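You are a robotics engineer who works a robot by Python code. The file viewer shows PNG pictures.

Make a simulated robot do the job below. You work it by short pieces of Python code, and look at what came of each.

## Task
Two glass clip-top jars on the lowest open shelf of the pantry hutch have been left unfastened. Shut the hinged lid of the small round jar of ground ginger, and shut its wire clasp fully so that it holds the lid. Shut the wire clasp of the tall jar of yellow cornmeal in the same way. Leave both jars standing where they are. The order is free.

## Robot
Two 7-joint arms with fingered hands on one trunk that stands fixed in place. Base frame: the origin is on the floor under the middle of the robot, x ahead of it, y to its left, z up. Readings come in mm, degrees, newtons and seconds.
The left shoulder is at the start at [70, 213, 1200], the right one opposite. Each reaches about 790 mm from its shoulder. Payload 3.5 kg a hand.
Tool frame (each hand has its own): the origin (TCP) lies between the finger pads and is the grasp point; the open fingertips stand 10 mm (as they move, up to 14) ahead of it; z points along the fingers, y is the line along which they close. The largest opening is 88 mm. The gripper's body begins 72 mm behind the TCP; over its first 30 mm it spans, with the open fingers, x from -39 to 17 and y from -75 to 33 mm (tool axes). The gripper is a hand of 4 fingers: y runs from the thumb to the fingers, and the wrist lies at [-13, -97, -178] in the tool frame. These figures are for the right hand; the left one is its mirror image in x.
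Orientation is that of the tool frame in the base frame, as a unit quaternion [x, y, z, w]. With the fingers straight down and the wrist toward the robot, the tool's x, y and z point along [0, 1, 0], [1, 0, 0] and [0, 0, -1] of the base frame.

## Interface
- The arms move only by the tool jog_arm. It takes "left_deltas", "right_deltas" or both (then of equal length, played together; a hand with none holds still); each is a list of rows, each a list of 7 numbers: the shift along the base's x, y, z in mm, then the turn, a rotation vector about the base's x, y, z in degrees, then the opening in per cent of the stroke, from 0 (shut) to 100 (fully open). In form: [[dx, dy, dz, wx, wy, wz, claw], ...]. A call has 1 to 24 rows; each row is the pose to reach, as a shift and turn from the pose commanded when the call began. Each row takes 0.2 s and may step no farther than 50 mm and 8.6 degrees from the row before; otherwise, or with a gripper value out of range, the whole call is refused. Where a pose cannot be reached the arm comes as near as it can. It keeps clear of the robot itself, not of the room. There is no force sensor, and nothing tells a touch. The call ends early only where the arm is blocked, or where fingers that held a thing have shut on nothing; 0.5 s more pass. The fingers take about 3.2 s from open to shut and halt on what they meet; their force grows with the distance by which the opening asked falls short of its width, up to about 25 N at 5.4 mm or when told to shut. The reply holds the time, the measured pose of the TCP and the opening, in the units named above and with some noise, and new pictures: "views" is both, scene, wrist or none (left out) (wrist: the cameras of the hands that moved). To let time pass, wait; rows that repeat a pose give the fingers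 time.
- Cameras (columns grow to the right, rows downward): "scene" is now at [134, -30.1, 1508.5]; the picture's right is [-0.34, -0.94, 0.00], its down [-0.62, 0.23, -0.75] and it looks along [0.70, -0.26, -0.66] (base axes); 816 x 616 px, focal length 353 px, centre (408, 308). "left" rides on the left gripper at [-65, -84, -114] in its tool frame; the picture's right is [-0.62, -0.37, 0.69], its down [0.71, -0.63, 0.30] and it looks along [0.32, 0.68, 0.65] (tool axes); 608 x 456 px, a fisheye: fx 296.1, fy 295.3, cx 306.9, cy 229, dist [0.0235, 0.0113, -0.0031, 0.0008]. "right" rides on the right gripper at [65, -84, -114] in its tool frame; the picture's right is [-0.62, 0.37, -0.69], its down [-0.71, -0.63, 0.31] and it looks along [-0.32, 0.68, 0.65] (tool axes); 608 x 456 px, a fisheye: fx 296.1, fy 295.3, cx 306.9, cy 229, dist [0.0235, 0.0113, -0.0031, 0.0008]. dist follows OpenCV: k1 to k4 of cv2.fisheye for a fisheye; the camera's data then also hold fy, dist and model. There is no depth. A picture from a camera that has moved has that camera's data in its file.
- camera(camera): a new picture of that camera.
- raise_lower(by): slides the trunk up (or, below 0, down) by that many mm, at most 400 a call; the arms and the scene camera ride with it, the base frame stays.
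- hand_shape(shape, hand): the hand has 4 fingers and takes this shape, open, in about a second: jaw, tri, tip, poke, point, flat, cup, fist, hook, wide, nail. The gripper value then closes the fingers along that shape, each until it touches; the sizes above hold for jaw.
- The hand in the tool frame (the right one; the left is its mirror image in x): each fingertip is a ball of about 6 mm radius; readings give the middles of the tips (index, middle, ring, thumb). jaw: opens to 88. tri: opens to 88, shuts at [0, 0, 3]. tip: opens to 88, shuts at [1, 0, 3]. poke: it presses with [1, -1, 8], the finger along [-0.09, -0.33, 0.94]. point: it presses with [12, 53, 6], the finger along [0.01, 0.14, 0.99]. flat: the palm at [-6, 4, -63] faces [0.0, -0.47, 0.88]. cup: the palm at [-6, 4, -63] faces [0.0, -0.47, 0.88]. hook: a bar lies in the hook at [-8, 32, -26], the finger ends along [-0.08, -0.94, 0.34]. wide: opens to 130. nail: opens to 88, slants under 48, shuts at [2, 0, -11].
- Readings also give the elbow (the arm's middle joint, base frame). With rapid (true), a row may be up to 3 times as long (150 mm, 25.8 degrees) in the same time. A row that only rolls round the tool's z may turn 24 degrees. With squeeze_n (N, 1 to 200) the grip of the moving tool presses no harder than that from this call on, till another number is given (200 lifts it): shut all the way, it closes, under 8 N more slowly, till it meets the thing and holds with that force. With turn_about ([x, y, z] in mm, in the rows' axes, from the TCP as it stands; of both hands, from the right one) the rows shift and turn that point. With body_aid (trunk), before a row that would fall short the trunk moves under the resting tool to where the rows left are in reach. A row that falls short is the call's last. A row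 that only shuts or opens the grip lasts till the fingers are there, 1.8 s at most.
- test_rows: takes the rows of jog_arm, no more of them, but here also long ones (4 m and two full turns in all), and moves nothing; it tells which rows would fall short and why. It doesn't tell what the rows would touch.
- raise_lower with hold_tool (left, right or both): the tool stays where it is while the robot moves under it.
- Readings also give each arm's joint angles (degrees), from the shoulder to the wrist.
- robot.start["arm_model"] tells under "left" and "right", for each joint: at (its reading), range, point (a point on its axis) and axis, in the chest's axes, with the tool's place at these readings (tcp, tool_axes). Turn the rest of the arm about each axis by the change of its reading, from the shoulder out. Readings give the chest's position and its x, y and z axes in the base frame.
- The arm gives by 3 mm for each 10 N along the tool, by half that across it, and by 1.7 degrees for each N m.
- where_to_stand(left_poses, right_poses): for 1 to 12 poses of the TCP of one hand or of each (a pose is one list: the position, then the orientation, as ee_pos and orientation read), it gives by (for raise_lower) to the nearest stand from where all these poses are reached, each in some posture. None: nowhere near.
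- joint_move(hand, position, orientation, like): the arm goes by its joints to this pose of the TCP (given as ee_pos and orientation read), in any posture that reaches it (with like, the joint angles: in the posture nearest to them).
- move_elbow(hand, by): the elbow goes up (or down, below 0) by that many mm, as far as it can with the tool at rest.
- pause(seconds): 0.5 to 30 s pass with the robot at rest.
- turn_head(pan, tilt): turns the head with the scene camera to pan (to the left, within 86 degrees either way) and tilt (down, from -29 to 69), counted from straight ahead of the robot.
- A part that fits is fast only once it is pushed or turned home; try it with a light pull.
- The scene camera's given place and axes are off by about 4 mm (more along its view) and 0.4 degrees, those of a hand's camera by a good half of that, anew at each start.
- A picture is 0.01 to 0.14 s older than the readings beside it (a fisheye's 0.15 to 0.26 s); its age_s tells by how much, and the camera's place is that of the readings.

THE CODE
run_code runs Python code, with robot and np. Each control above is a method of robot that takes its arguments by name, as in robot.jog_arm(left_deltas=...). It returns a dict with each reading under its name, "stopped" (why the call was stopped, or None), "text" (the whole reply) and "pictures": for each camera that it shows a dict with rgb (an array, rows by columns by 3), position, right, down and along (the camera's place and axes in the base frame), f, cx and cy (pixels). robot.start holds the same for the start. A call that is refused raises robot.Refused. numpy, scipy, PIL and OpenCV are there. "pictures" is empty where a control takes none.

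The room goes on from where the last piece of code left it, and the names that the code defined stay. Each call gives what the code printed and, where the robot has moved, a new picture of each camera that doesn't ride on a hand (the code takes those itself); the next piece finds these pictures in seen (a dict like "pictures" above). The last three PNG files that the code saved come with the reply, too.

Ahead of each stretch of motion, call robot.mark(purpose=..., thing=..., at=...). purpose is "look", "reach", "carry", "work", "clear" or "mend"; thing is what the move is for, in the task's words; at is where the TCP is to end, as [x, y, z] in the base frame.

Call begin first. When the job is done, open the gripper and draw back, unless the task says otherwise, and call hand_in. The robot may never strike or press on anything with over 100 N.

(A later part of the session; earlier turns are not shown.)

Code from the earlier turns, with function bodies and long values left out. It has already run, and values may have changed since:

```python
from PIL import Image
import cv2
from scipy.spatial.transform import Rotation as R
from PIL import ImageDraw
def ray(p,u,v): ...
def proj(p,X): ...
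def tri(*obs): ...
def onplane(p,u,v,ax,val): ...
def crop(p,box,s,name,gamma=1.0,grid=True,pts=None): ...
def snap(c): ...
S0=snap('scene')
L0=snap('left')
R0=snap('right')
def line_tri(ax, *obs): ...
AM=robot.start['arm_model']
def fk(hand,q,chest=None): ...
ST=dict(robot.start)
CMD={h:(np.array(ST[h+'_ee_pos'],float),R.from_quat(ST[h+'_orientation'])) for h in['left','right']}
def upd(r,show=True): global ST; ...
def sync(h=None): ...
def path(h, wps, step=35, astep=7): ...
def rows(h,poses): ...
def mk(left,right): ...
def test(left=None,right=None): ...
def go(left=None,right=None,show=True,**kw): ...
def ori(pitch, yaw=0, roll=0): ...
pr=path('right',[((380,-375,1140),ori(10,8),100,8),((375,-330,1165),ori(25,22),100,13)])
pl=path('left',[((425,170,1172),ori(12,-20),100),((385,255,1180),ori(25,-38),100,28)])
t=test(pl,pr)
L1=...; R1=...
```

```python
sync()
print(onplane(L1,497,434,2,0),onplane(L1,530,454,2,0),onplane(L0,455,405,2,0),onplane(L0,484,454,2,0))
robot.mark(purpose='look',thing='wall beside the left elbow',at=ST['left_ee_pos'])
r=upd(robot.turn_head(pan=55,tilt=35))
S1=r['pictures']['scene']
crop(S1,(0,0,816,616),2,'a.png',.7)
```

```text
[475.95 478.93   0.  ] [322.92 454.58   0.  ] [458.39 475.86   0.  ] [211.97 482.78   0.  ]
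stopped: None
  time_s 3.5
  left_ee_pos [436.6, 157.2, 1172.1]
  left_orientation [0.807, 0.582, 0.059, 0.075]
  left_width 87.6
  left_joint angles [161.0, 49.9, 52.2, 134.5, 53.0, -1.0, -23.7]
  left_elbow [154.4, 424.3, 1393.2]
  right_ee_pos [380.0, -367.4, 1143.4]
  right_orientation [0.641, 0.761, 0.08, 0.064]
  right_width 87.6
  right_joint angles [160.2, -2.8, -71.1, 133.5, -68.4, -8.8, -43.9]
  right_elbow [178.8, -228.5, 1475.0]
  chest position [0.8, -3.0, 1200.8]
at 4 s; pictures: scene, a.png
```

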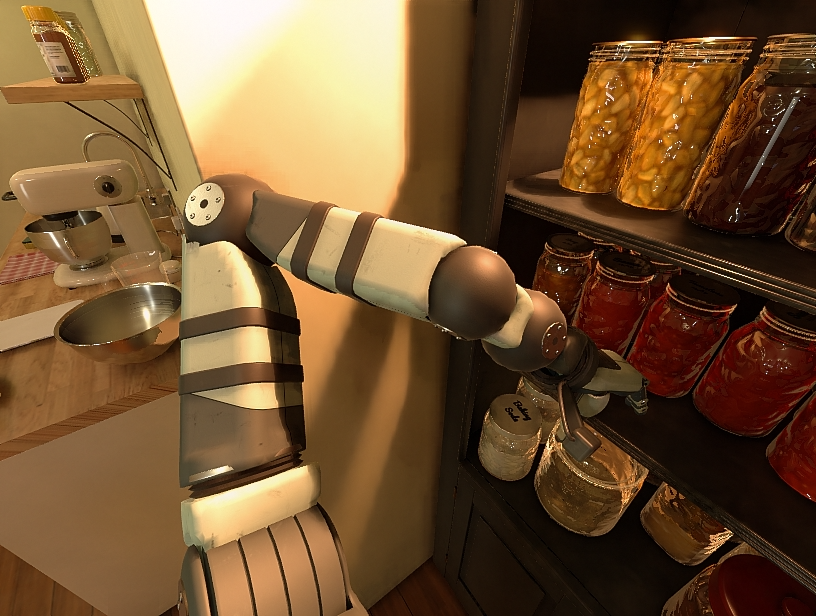

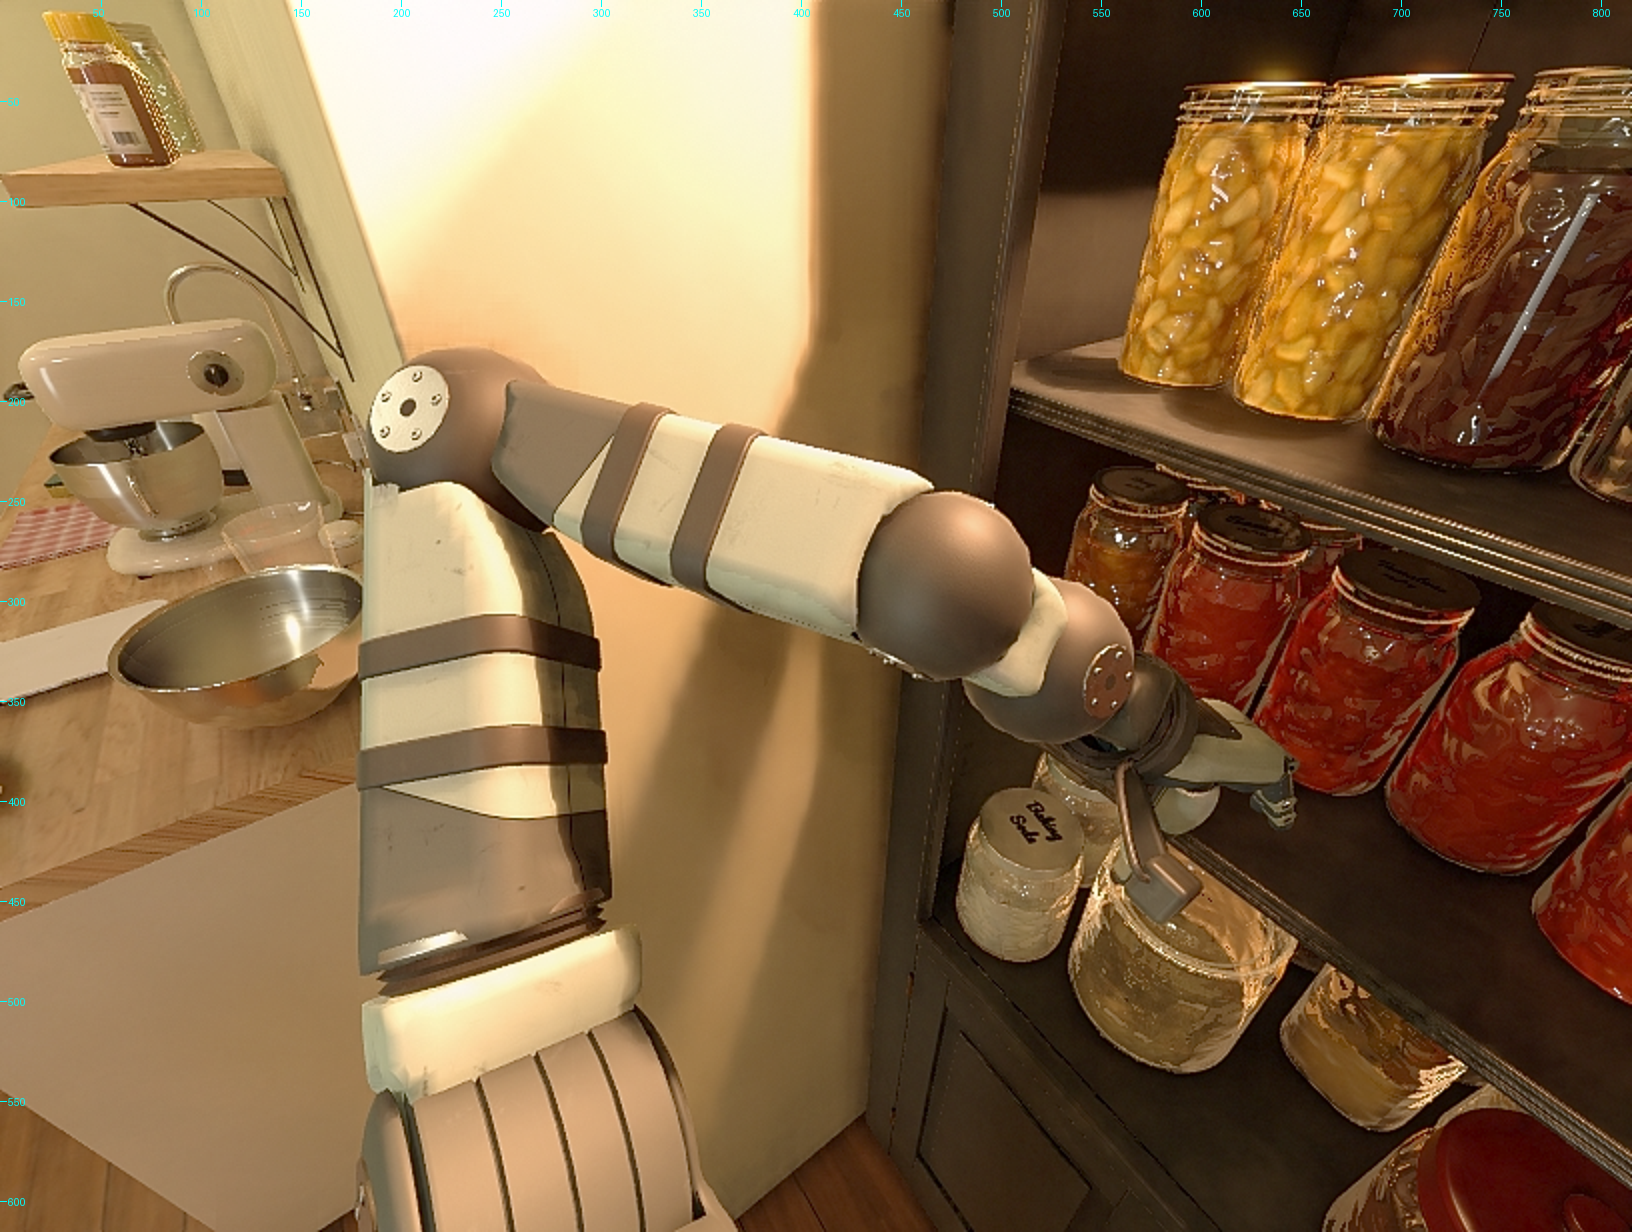

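```python
print('wall', onplane(S1,433,555,2,0), onplane(S1,368,605,2,0))
print('wall corner', onplane(S1,148,5,1,478), onplane(S1,200,170,1,478))
def jac(hand,q):
    m=AM[hand];Rm=np.eye(3);t=np.zeros(3);pts=[];axs=[]
    for i in range(7):
        a=np.array(m['axis'][i]);a=a/np.linalg.norm(a);p=np.array(m['point'][i])
        pts.append(Rm@p+t);axs.append(Rm@a)
        Ri=cv2.Rodrigues(a*np.radians(q[i]-m['at'][i]))[0]
        t=Rm@(p-Ri@p)+t;Rm=Rm@Ri
    P=Rm@np.array(m['tcp'])+t;M=Rm@np.array(m['tool_axes']).T
    pts=np.array(pts);axs=np.array(axs)
    J=np.vstack([np.cross(axs,P-pts).T/1000,axs.T])
    return P,M,J,pts
LO=np.array(AM['left']['range'])[:,0];HI=np.array(AM['left']['range'])[:,1]
def ik(hand,q,p,r,chest,it=60):
    q=np.array(q,float);Mt=r.as_matrix();p=np.array(p,float)
    for _ in range(it):
        P,M,J,pts=jac(hand,q)
        e=np.r_[(p-chest-P)/1000,cv2.Rodrigues(Mt@M.T)[0].ravel()]
        if np.linalg.norm(e)<2e-4: break
        J=J.copy()
        for k in range(3):
            dq=J.T@np.linalg.solve(J@J.T+1e-5*np.eye(6),e)
            b=((q<=LO+1e-6)&(dq<0))|((q>=HI-1e-6)&(dq>0))
            if not b.any(): break
            J[:,b]=0
        dq=np.degrees(dq);m=np.abs(dq).max()
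        if m>4: dq*=4/m
        q=np.clip(q+dq,LO,HI)
    return q,np.linalg.norm(e[:3])*1000+np.degrees(np.linalg.norm(e[3:])),pts+chest
def sim(hand,poses,q=None,chest=None,show=True):
    q=ST[hand+'_joint angles'] if q is None else q
    chest=np.array(ST['chest position'] if chest is None else chest,float);out=[]
    for p,r,g in poses:
        q,e,pts=ik(hand,q,p,r,chest);out.append((q,e,pts))
        if show: print(np.round(p),np.round(q),'e',round(e,1),'elb',np.round(pts[3]),'wr',np.round(pts[5]))
    return out
s0=robot.start
for h in['left','right']:
    sv=CMD[h];CMD[h]=(np.array(s0[h+'_ee_pos']),R.from_quat(s0[h+'_orientation']))
    pp=path(h,[(sv[0],sv[1],100)],step=15);CMD[h]=sv
    o=sim(h,pp,q=s0[h+'_joint angles'],show=False);print(o[-1][0],o[-1][2][3],ST[h+'_joint angles'],ST[h+'_elbow'])
S0b=seen['scene']
print('low front edge',line_tri(1,(S0,470,440),(S0,365,479),(R0,122,259),(R0,2,113),(L1,596,124),(L1,418,446)))
print('corner',tri((S0,471,440),(R0,122,259),(L1,596,124),(R1,117,299)))
print('left corner',tri((S0,127,563),(L1,417,446),(S1,461,462)))
print('shelf2 right corner',tri((S0,492,313),(R0,247,130),(R1,269,176)))
print('ginger mouth',tri((S0,442,369),(R0,181,179),(L1,521,90),(R1,185,226)))
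print('ginger lid',tri((S0,427,346),(R0,204,145),(L1,488,85),(R1,207,199)))
```

```text
wall [494.62 469.41  -0.  ] [220.96 480.34   0.  ]
wall corner [ 143.69  478.   1554.62] [ 142.49  478.   1432.32]
[167.77  44.18  41.23 134.12  43.63  -1.43 -22.66] [ 135.84  402.8  1416.27] [161.0, 49.9, 52.2, 134.5, 53.0, -1.0, -23.7] [154.4, 424.3, 1393.2]
[160.87  -2.05 -69.25 133.23 -66.41  -8.43 -43.83] [ 173.41 -231.45 1477.74] [160.2, -2.8, -71.1, 133.5, -68.4, -8.8, -43.9] [178.8, -228.5, 1475.0]
low front edge (array([493.4 , 676.29]), array([-0.92,  1.1 , -0.3 ,  1.55,  0.98, -2.42]))
corner (array([ 473.99, -309.44,  731.89]), [4.1, 3.8, 2.0, 1.5])
left corner (array([475.35, 389.69, 738.64]), [5.6, 3.7, 3.5])
shelf2 right corner (array([ 496.75, -312.57, 1105.08]), [2.9, 1.7, 3.2])
ginger mouth (array([ 605.33, -285.64,  843.82]), [2.7, 1.4, 1.5, 0.2])
ginger lid (array([ 661.89, -268.87,  873.96]), [3.2, 2.7, 2.2, 2.1])
at 4 s; pictures: none, as the robot has not moved
```

```python
for P,o in [((385,60,1172),ori(10,-30)),((385,0,1172),ori(20,-35)),((385,-20,1172),ori(25,-30)),((385,100,1172),ori(5,-18)),((385,0,1130),ori(25,-40)),((385,0,1200),ori(25,-30))]:
    pp=path('left',[(P,o,100)],step=25,astep=5)
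    out=sim('left',pp,show=False)
    print(P,[int(x[2][3][1]) for x in out],out[-1][0],out[-1][1],out[-1][2][3],out[-1][2][5])
    t=robot.test_rows(**mk(pp,None));print(t['text'].split('\n')[0])
```

```text
(385, 60, 1172) [410, 401, 390, 379, 368] [159.06  37.    61.91 138.32  45.75  -2.51 -12.73] 0.0007707230295895647 [ 169.36  368.02 1430.76] [ 282.02  134.08 1330.33]
every row is in reach
(385, 0, 1172) [410, 401, 390, 377, 363, 348, 331] [155.23  29.22  65.18 140.42  41.11  13.38  -8.17] 0.0017991205415021408 [ 191.17  331.96 1441.68] [ 267.92   97.44 1306.01]
every row is in reach
(385, -20, 1172) [409, 397, 383, 367, 349, 329, 307, 283] [157.39  19.38  66.91 141.82  46.09  21.5    6.98] 0.028740237565703614 [ 187.7   283.65 1462.08] [ 250.25   72.41 1292.27]
every row is in reach
(385, 100, 1172) [406, 394, 381, 367] [162.8   36.86  59.99 137.65  53.13  -8.98  -5.27] 0.013517162733274505 [ 154.99  367.79 1436.77] [ 282.45  146.63 1340.73]
every row is in reach
(385, 0, 1130) [414, 408, 400, 390, 351, 278, 238] [169.01   7.96  27.33 144.    -7.42  29.36 -20.94] 8.79765717019954 [ 148.12  238.82 1485.  ] [ 276.22  110.71 1252.35]
left hand would fall short: row 5, 6, 7 (row 5: joint 4 at its end (1 is at the shoulder); short by 23.0 mm and 3.0 degrees; the last pose is in reach with the trunk moved by -50.0 mm; with body_aid the robot looks for a place from which the rows are in reach)
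(385, 0, 1200) [409, 399, 387, 372, 357, 339, 320] [160.78  26.95  67.   141.47  45.29  14.79   1.34] 0.002848815664144283 [ 168.1   320.83 1457.28] [ 250.26   92.41 1320.28]
every row is in reach
at 4 s; pictures: scene
```

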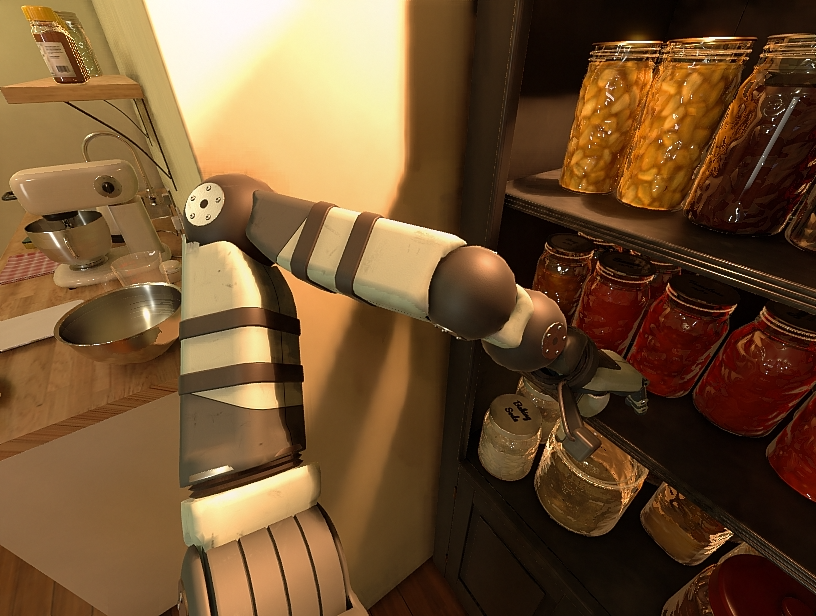

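```python
robot.mark(purpose='mend',thing='left arm, away from the side wall',at=[385,20,1172])
r=go(path('left',[((385,20,1172),ori(16,-30),100)],step=28,astep=5))
if not r['stopped'] and r['left_elbow'][1]<390:
    robot.mark(purpose='reach',thing='jars on the lowest open shelf',at=[385,20,792])
    upd(robot.raise_lower(by=-380))
    robot.mark(purpose='look',thing='ginger jar and cornmeal jar',at=[385,20,792])
    r=upd(robot.turn_head(pan=-12,tilt=25),False)
    S2=r['pictures']['scene'];print(S2['position'])
    crop(S2,(200,180,620,480),4,'a.png',.7)
    L2=snap('left');R2=snap('right')
    crop(L2,(0,0,608,456),2,'b.png',.7);crop(R2,(0,0,608,456),2,'c.png',.7)
```

```text
stopped: None
  time_s 5.9
  left_ee_pos [385.4, 23.7, 1170.2]
  left_orientation [0.858, 0.496, 0.069, 0.116]
  left_width 87.6
  left_joint angles [154.1, 31.3, 70.9, 140.5, 50.7, 6.5, -3.6]
  left_elbow [196.3, 345.6, 1435.3]
  right_ee_pos [378.9, -366.8, 1144.7]
  right_orientation [0.64, 0.762, 0.079, 0.065]
  right_width 87.6
  right_joint angles [160.3, -2.7, -71.3, 133.6, -68.4, -8.9, -44.1]
  right_elbow [178.1, -226.7, 1474.7]
  chest position [2.1, 0.4, 1200.4]
left err [ 0.4  3.7 -1.8] ang [0.41 0.33 0.09]
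stopped: None
  time_s 10.9
  left_ee_pos [384.3, 25.1, 792.1]
  left_orientation [0.858, 0.496, 0.069, 0.116]
  left_width 87.6
  left_joint angles [153.6, 31.7, 71.6, 140.4, 51.4, 6.3, -3.9]
  left_elbow [196.8, 346.1, 1052.6]
  right_ee_pos [380.5, -366.8, 764.7]
  right_orientation [0.64, 0.761, 0.079, 0.065]
  right_width 87.6
  right_joint angles [160.4, -2.7, -71.4, 133.4, -68.5, -9.1, -44.0]
  right_elbow [174.9, -226.1, 1096.7]
  chest position [1.3, 0.3, 820.6]
[ 143.5  -19.7 1154.1]
at 13 s; pictures: scene, a.png, b.png, c.png
```

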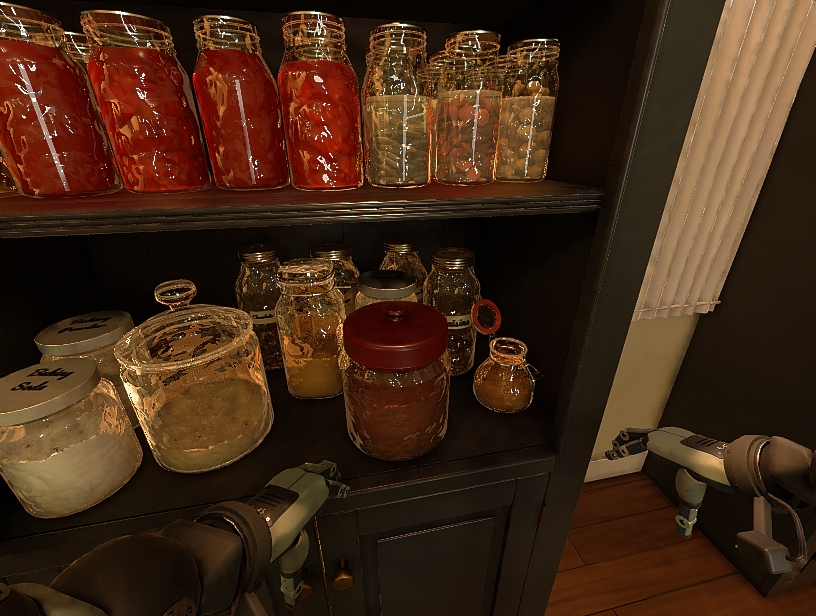

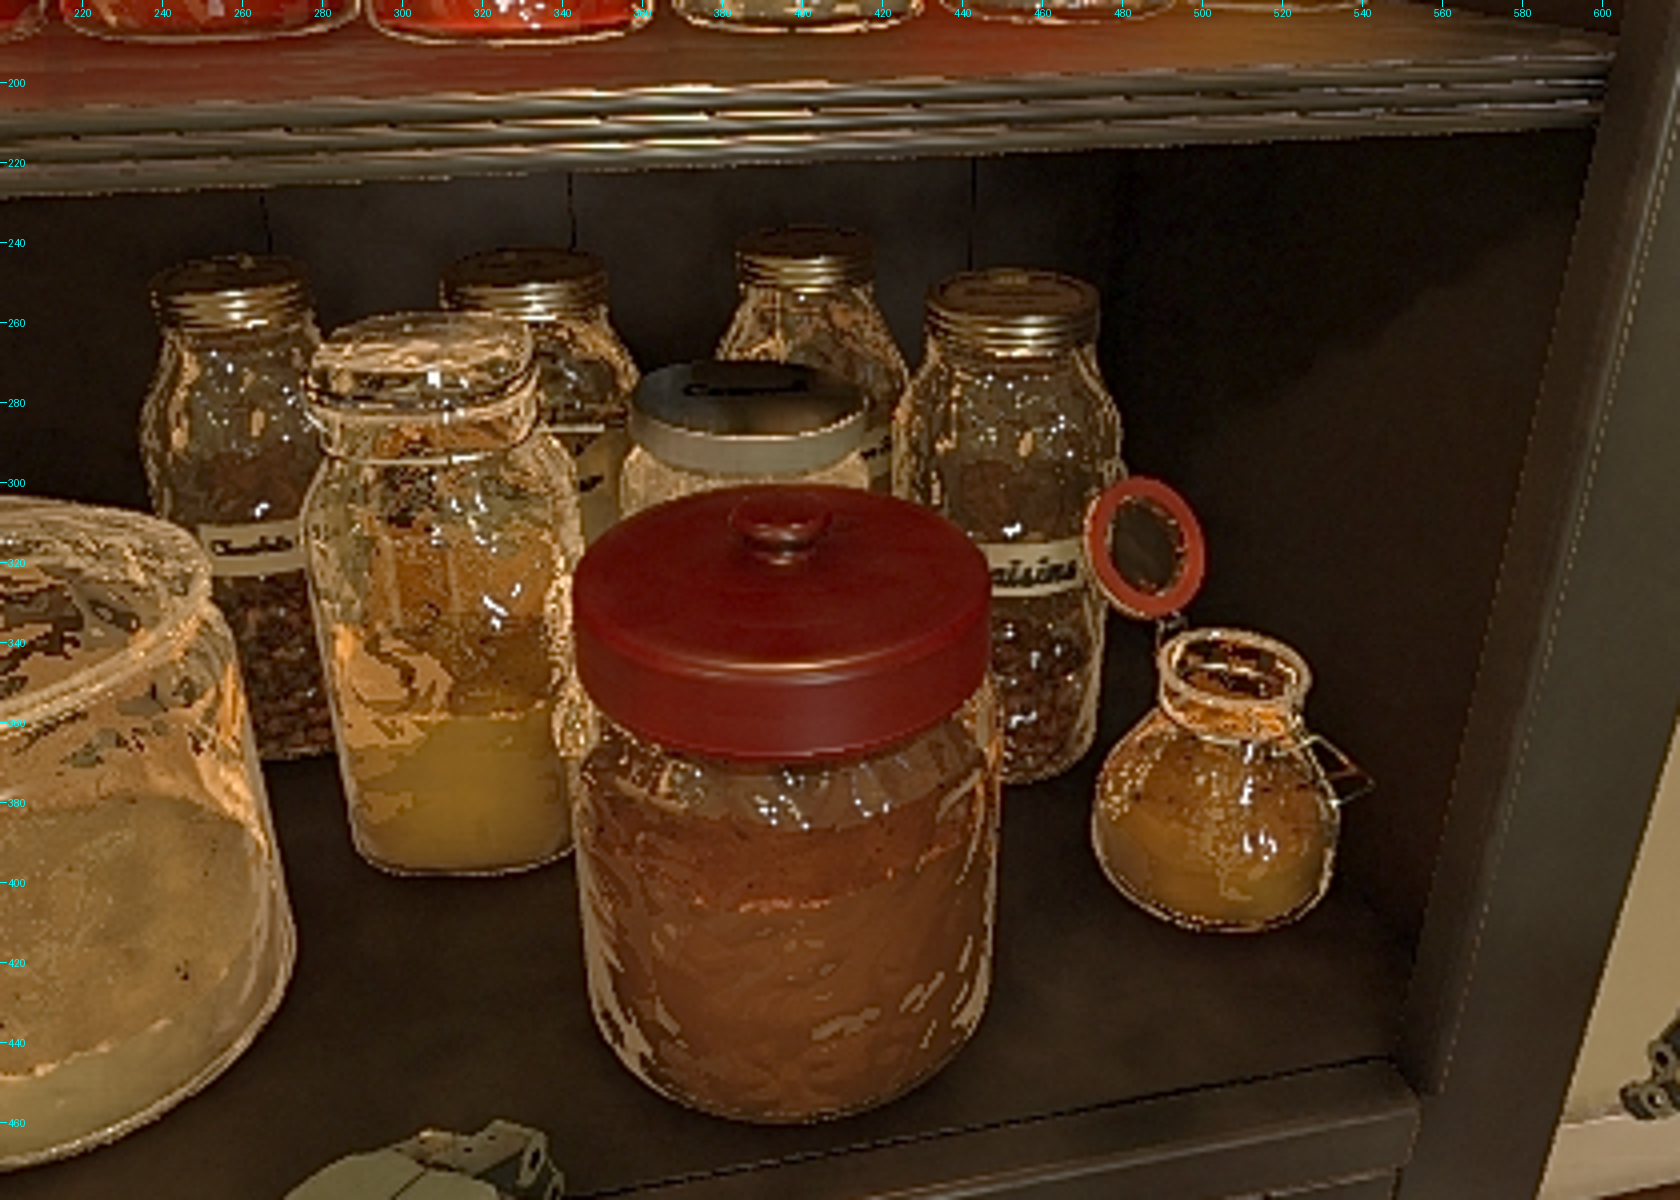

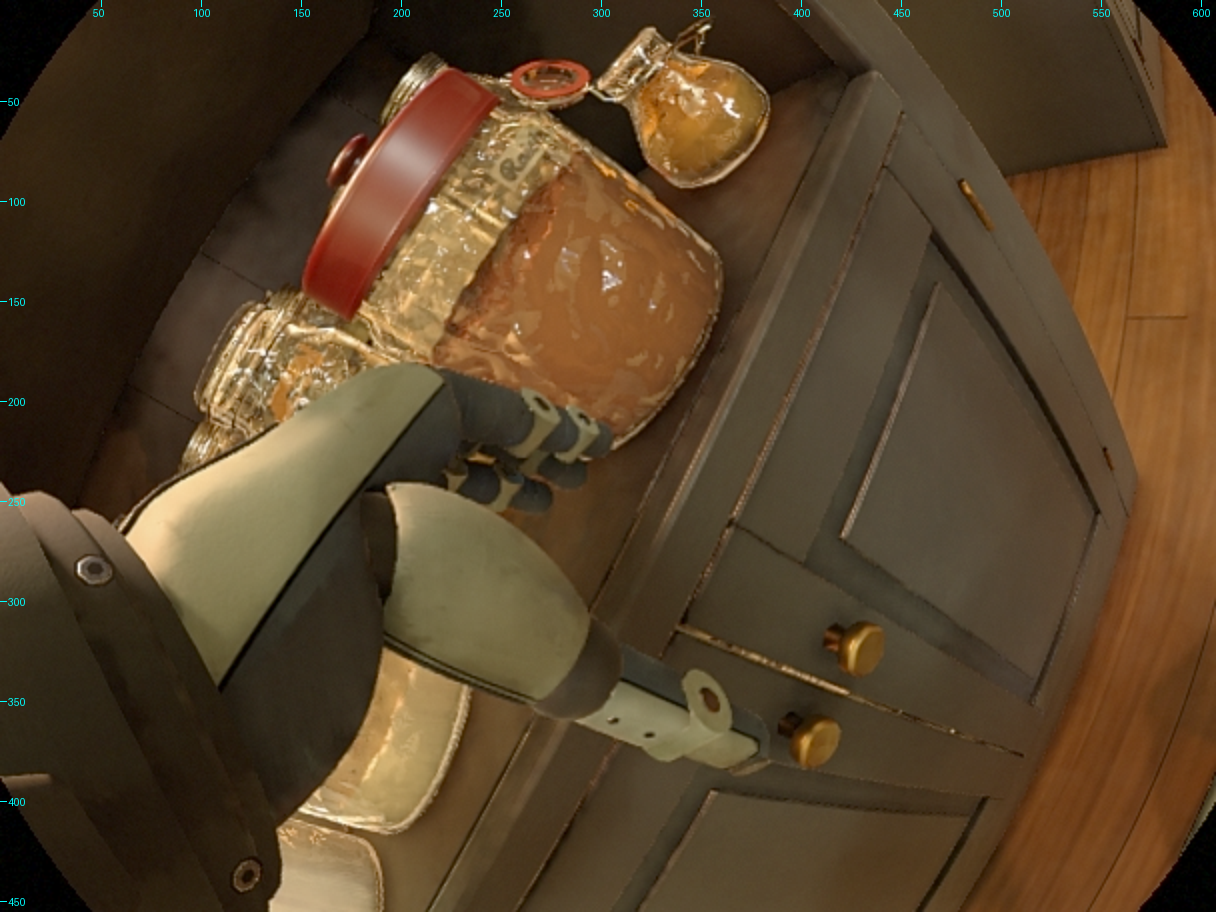

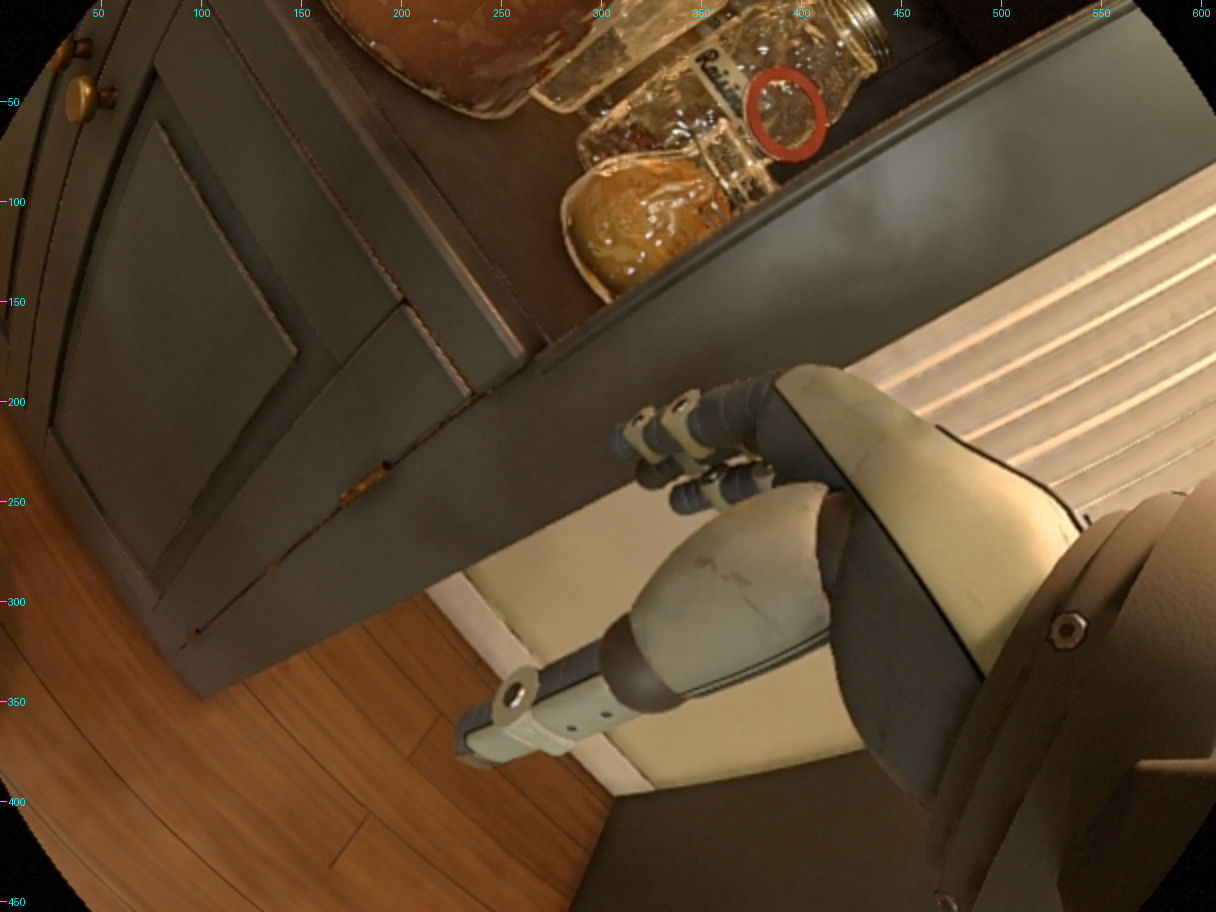

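```python
sync()
def avg(c,n=6):
    ps=[snap(c) for _ in range(n)];p=dict(ps[-1])
    p['rgb']=np.mean([q['rgb'].astype(float) for q in ps],0).round().astype(np.uint8)
    for k in('position','right','down','along'): p[k]=np.mean([q[k] for q in ps],0)
    return p
def view(p,C,half,name=None,n=700,gamma=.7,pts=None,lines=None):
    # upright virtual pinhole centred on 3D point C; half = half width in mm at C. returns a picture dict
    C=np.array(C,float);a=C-p['position'];D=np.linalg.norm(a);a/=D
    rt=np.cross(a,[0,0,1]);rt/=np.linalg.norm(rt);dn=np.cross(a,rt)
    f=n/2/half*D
    u,v=np.meshgrid(np.arange(n),np.arange(n))
    X=p['position']+100*(a+((u-n/2)/f)[...,None]*rt+((v-n/2)/f)[...,None]*dn)
    m=proj(p,X).astype(np.float32)
    img=cv2.remap(p['rgb'],m[...,0],m[...,1],cv2.INTER_CUBIC)
    img=((img/255.)**gamma*255).astype(np.uint8)
    q=dict(position=p['position'],right=rt,down=dn,along=a,f=f,cx=n/2,cy=n/2,rgb=img)
    im=Image.fromarray(img);d=ImageDraw.Draw(im)
    for x in range(50,n,50):
        d.line([(x,0),(x,5)],fill=(0,255,255));d.line([(0,x),(5,x)],fill=(0,255,255))
        if x%100==0: d.text((x-8,6),str(x),fill=(0,255,255));d.text((7,x-5),str(x),fill=(0,255,255))
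    if pts is not None:
        for X in pts:
            uu,vv=proj(q,X);d.ellipse([uu-2,vv-2,uu+2,vv+2],fill=(0,255,0))
    if lines is not None:
        for Ls in lines:
            d.line([tuple(x) for x in proj(q,np.array(Ls))],fill=(0,255,0))
    q['im']=im
    if name: im.save(name)
    return q
def tile(qs,name,cols=2):
    n=qs[0]['im'].width;rws=(len(qs)+cols-1)//cols
    im=Image.new('RGB',(n*cols,n*rws))
    for i,q in enumerate(qs): im.paste(q['im'],(n*(i%cols),n*(i//cols)))
    im.save(name)
S2=avg('scene');L2=avg('left');R2=avg('right')
print('ginger mouth',tri((S0,442,369),(R0,181,179),(L1,521,90),(R1,185,226),(S2,508,346)))
print('ginger lid',tri((S0,427,346),(R0,204,145),(L1,488,85),(R1,207,199),(S2,486,316),(L2,275,39),(R2,393,57)))
print('corn lid',tri((S2,306,265),(L2,112,174)))
G=[605,-286,830]
vs=[view(p,G,90) for p in(S2,L2,L1,S0)];tile(vs,'a.png')
vc=[view(p,[690,25,940],100) for p in(S2,L2)];tile(vc,'b.png')
```

```text
ginger mouth (array([ 604.45, -285.84,  845.05]), [2.1, 1.5, 2.6, 0.1, 1.9])
ginger lid (array([ 662.64, -269.32,  873.23]), [3.1, 3.1, 2.0, 2.0, 2.1, 1.3, 2.9])
corn lid (array([723.01,  30.69, 970.51]), [0.6, 0.6])
at 13 s; pictures: a.png, b.png
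```

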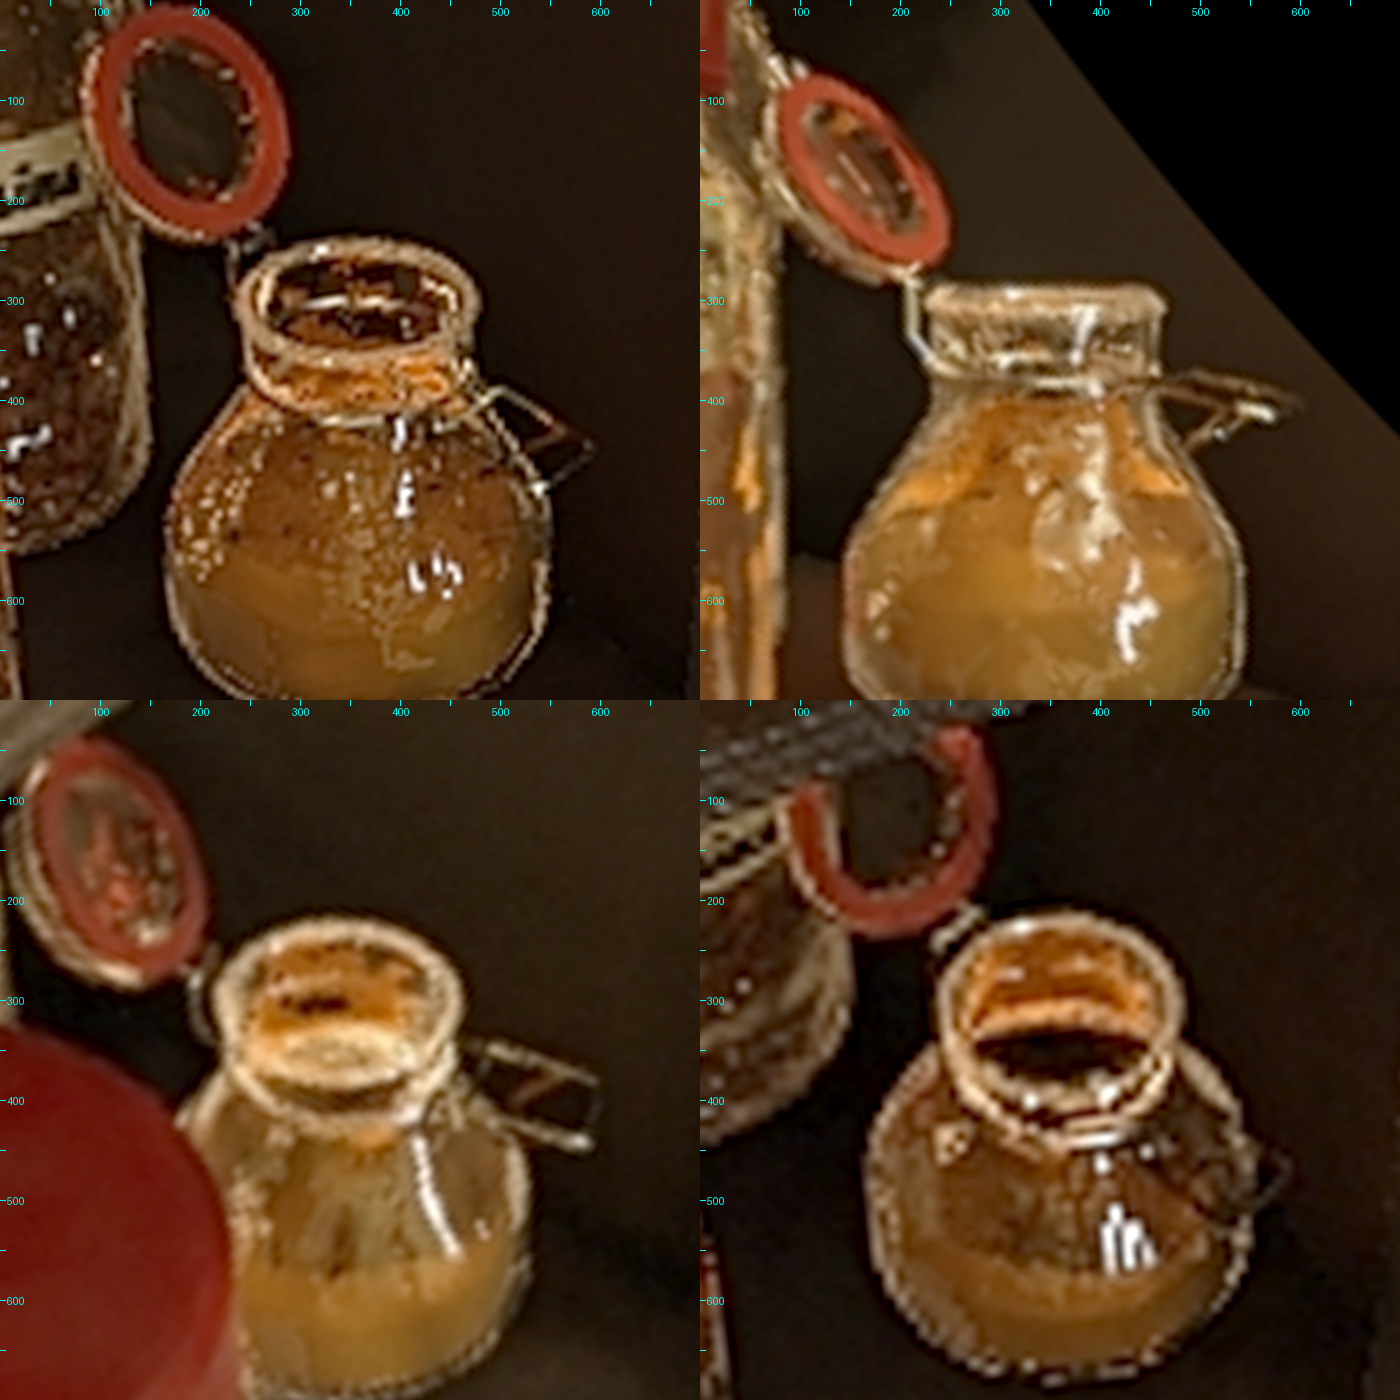

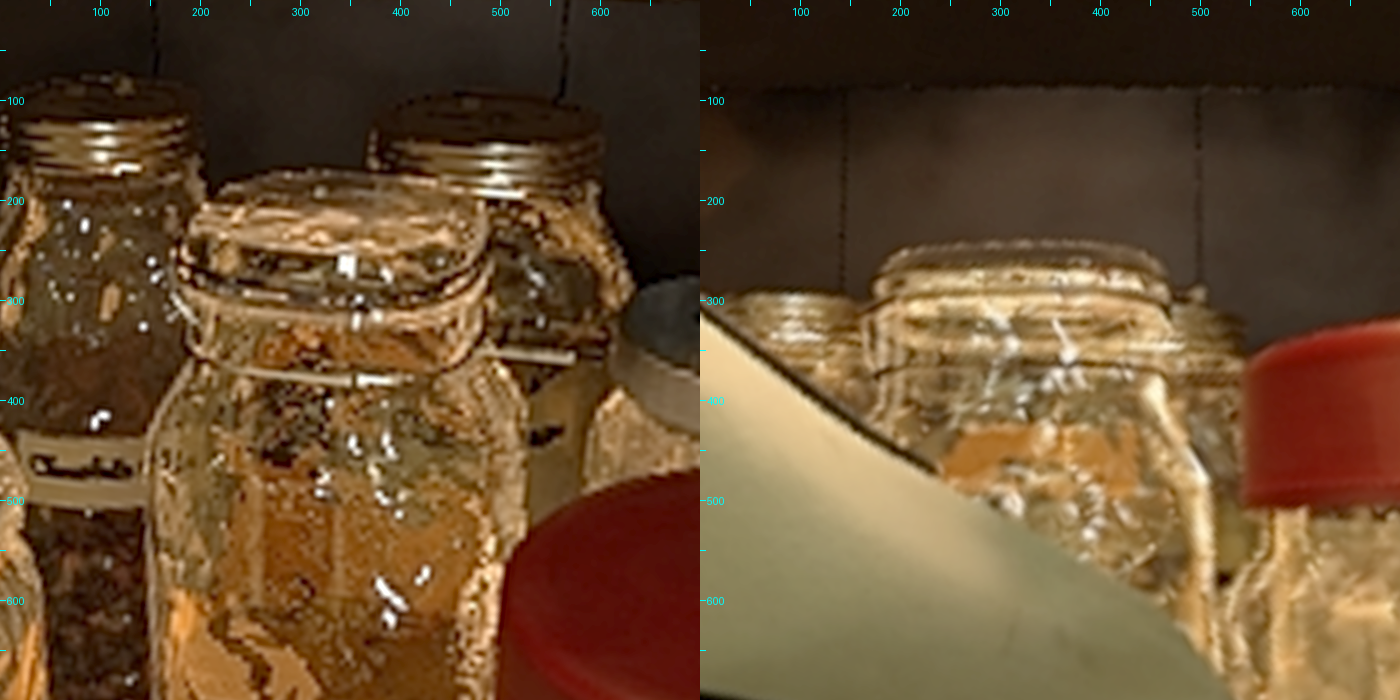

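```python
print('clasp tip far',tri((vs[0],594,447),(vs[1],600,405),(vs[2],598,381),(vs[3],588,470)))
print('clasp tip near',tri((vs[0],541,491),(vs[1],555,415),(vs[2],588,446),(vs[3],535,528)))
print('clasp base far',tri((vs[0],497,392),(vs[1],497,376),(vs[2],492,345)))
print('hinge',tri((vs[0],250,238),(vs[1],215,275),(vs[2],200,265),(vs[3],258,228)))
def cyl(c,r,z,n=40):
    t=np.linspace(0,2*np.pi,n+1);return np.c_[c[0]+r*np.cos(t),c[1]+r*np.sin(t),np.full(n+1,z)]
print('raisin top',tri((S2,453,253),(R2,438,12),(L2,203,42)))
print('red knob',tri((S0,361,370),(R0,116,55),(S2,395,308),(L1,473,135),(L2,172,79)))
print('grey lid',onplane(S2,387,279,2,920),onplane(S2,387,279,2,940))
print('big knob',onplane(S2,175,288,2,990))
print('shelf2 bottom edge',line_tri(1,(S2,595,211),(S2,205,229),(R0,237,143),(R0,110,0)))
print('shelf2 top edge',line_tri(1,(S2,600,193),(S2,205,208),(S0,492,313),(R0,247,130),(R0,125,0)))
print('stile inner front',line_tri(2,(S2,558,452),(S2,606,200),(R2,272,174),(R2,560,6),(L2,440,36)))
tile([view(p,[680,-120,900],300,n=800) for p in(S2,R1,L1,L2)],'a.png')
tile([view(p,[640,150,900],250,n=800) for p in(S2,S1,L1,S0)],'b.png')
```

```text
clasp tip far (array([ 552.6 , -325.37,  817.  ]), [0.9, 1.6, 0.7, 1.6])
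clasp tip near (array([ 543.58, -302.78,  817.07]), [1.4, 4.4, 0.9, 2.6])
clasp base far (array([ 579.74, -314.7 ,  822.98]), [0.9, 0.5, 0.6])
hinge (array([ 643.37, -276.13,  847.  ]), [1.4, 3.5, 1.4, 3.6])
raisin top (array([ 744.03, -234.72,  971.27]), [4.2, 2.7, 2.4])
red knob (array([587.12, -93.78, 943.91]), [1.4, 0.7, 1.4, 1.2, 0.8])
grey lid [ 764.11 -110.05  920.  ] [ 711.09 -102.33  940.  ]
big knob [601.41 179.51 990.  ]
shelf2 bottom edge (array([ 504.69, 1081.46]), array([-0.8 ,  0.82, -0.61,  0.6 ]))
shelf2 top edge (array([ 500.81, 1101.21]), array([-1.41,  1.02, -2.01, -0.99,  3.31]))
stile inner front (array([ 478.16, -315.25]), array([ 5.1 , -8.32, -3.14,  4.48,  2.22]))
at 13 s; pictures: a.png, b.png
```

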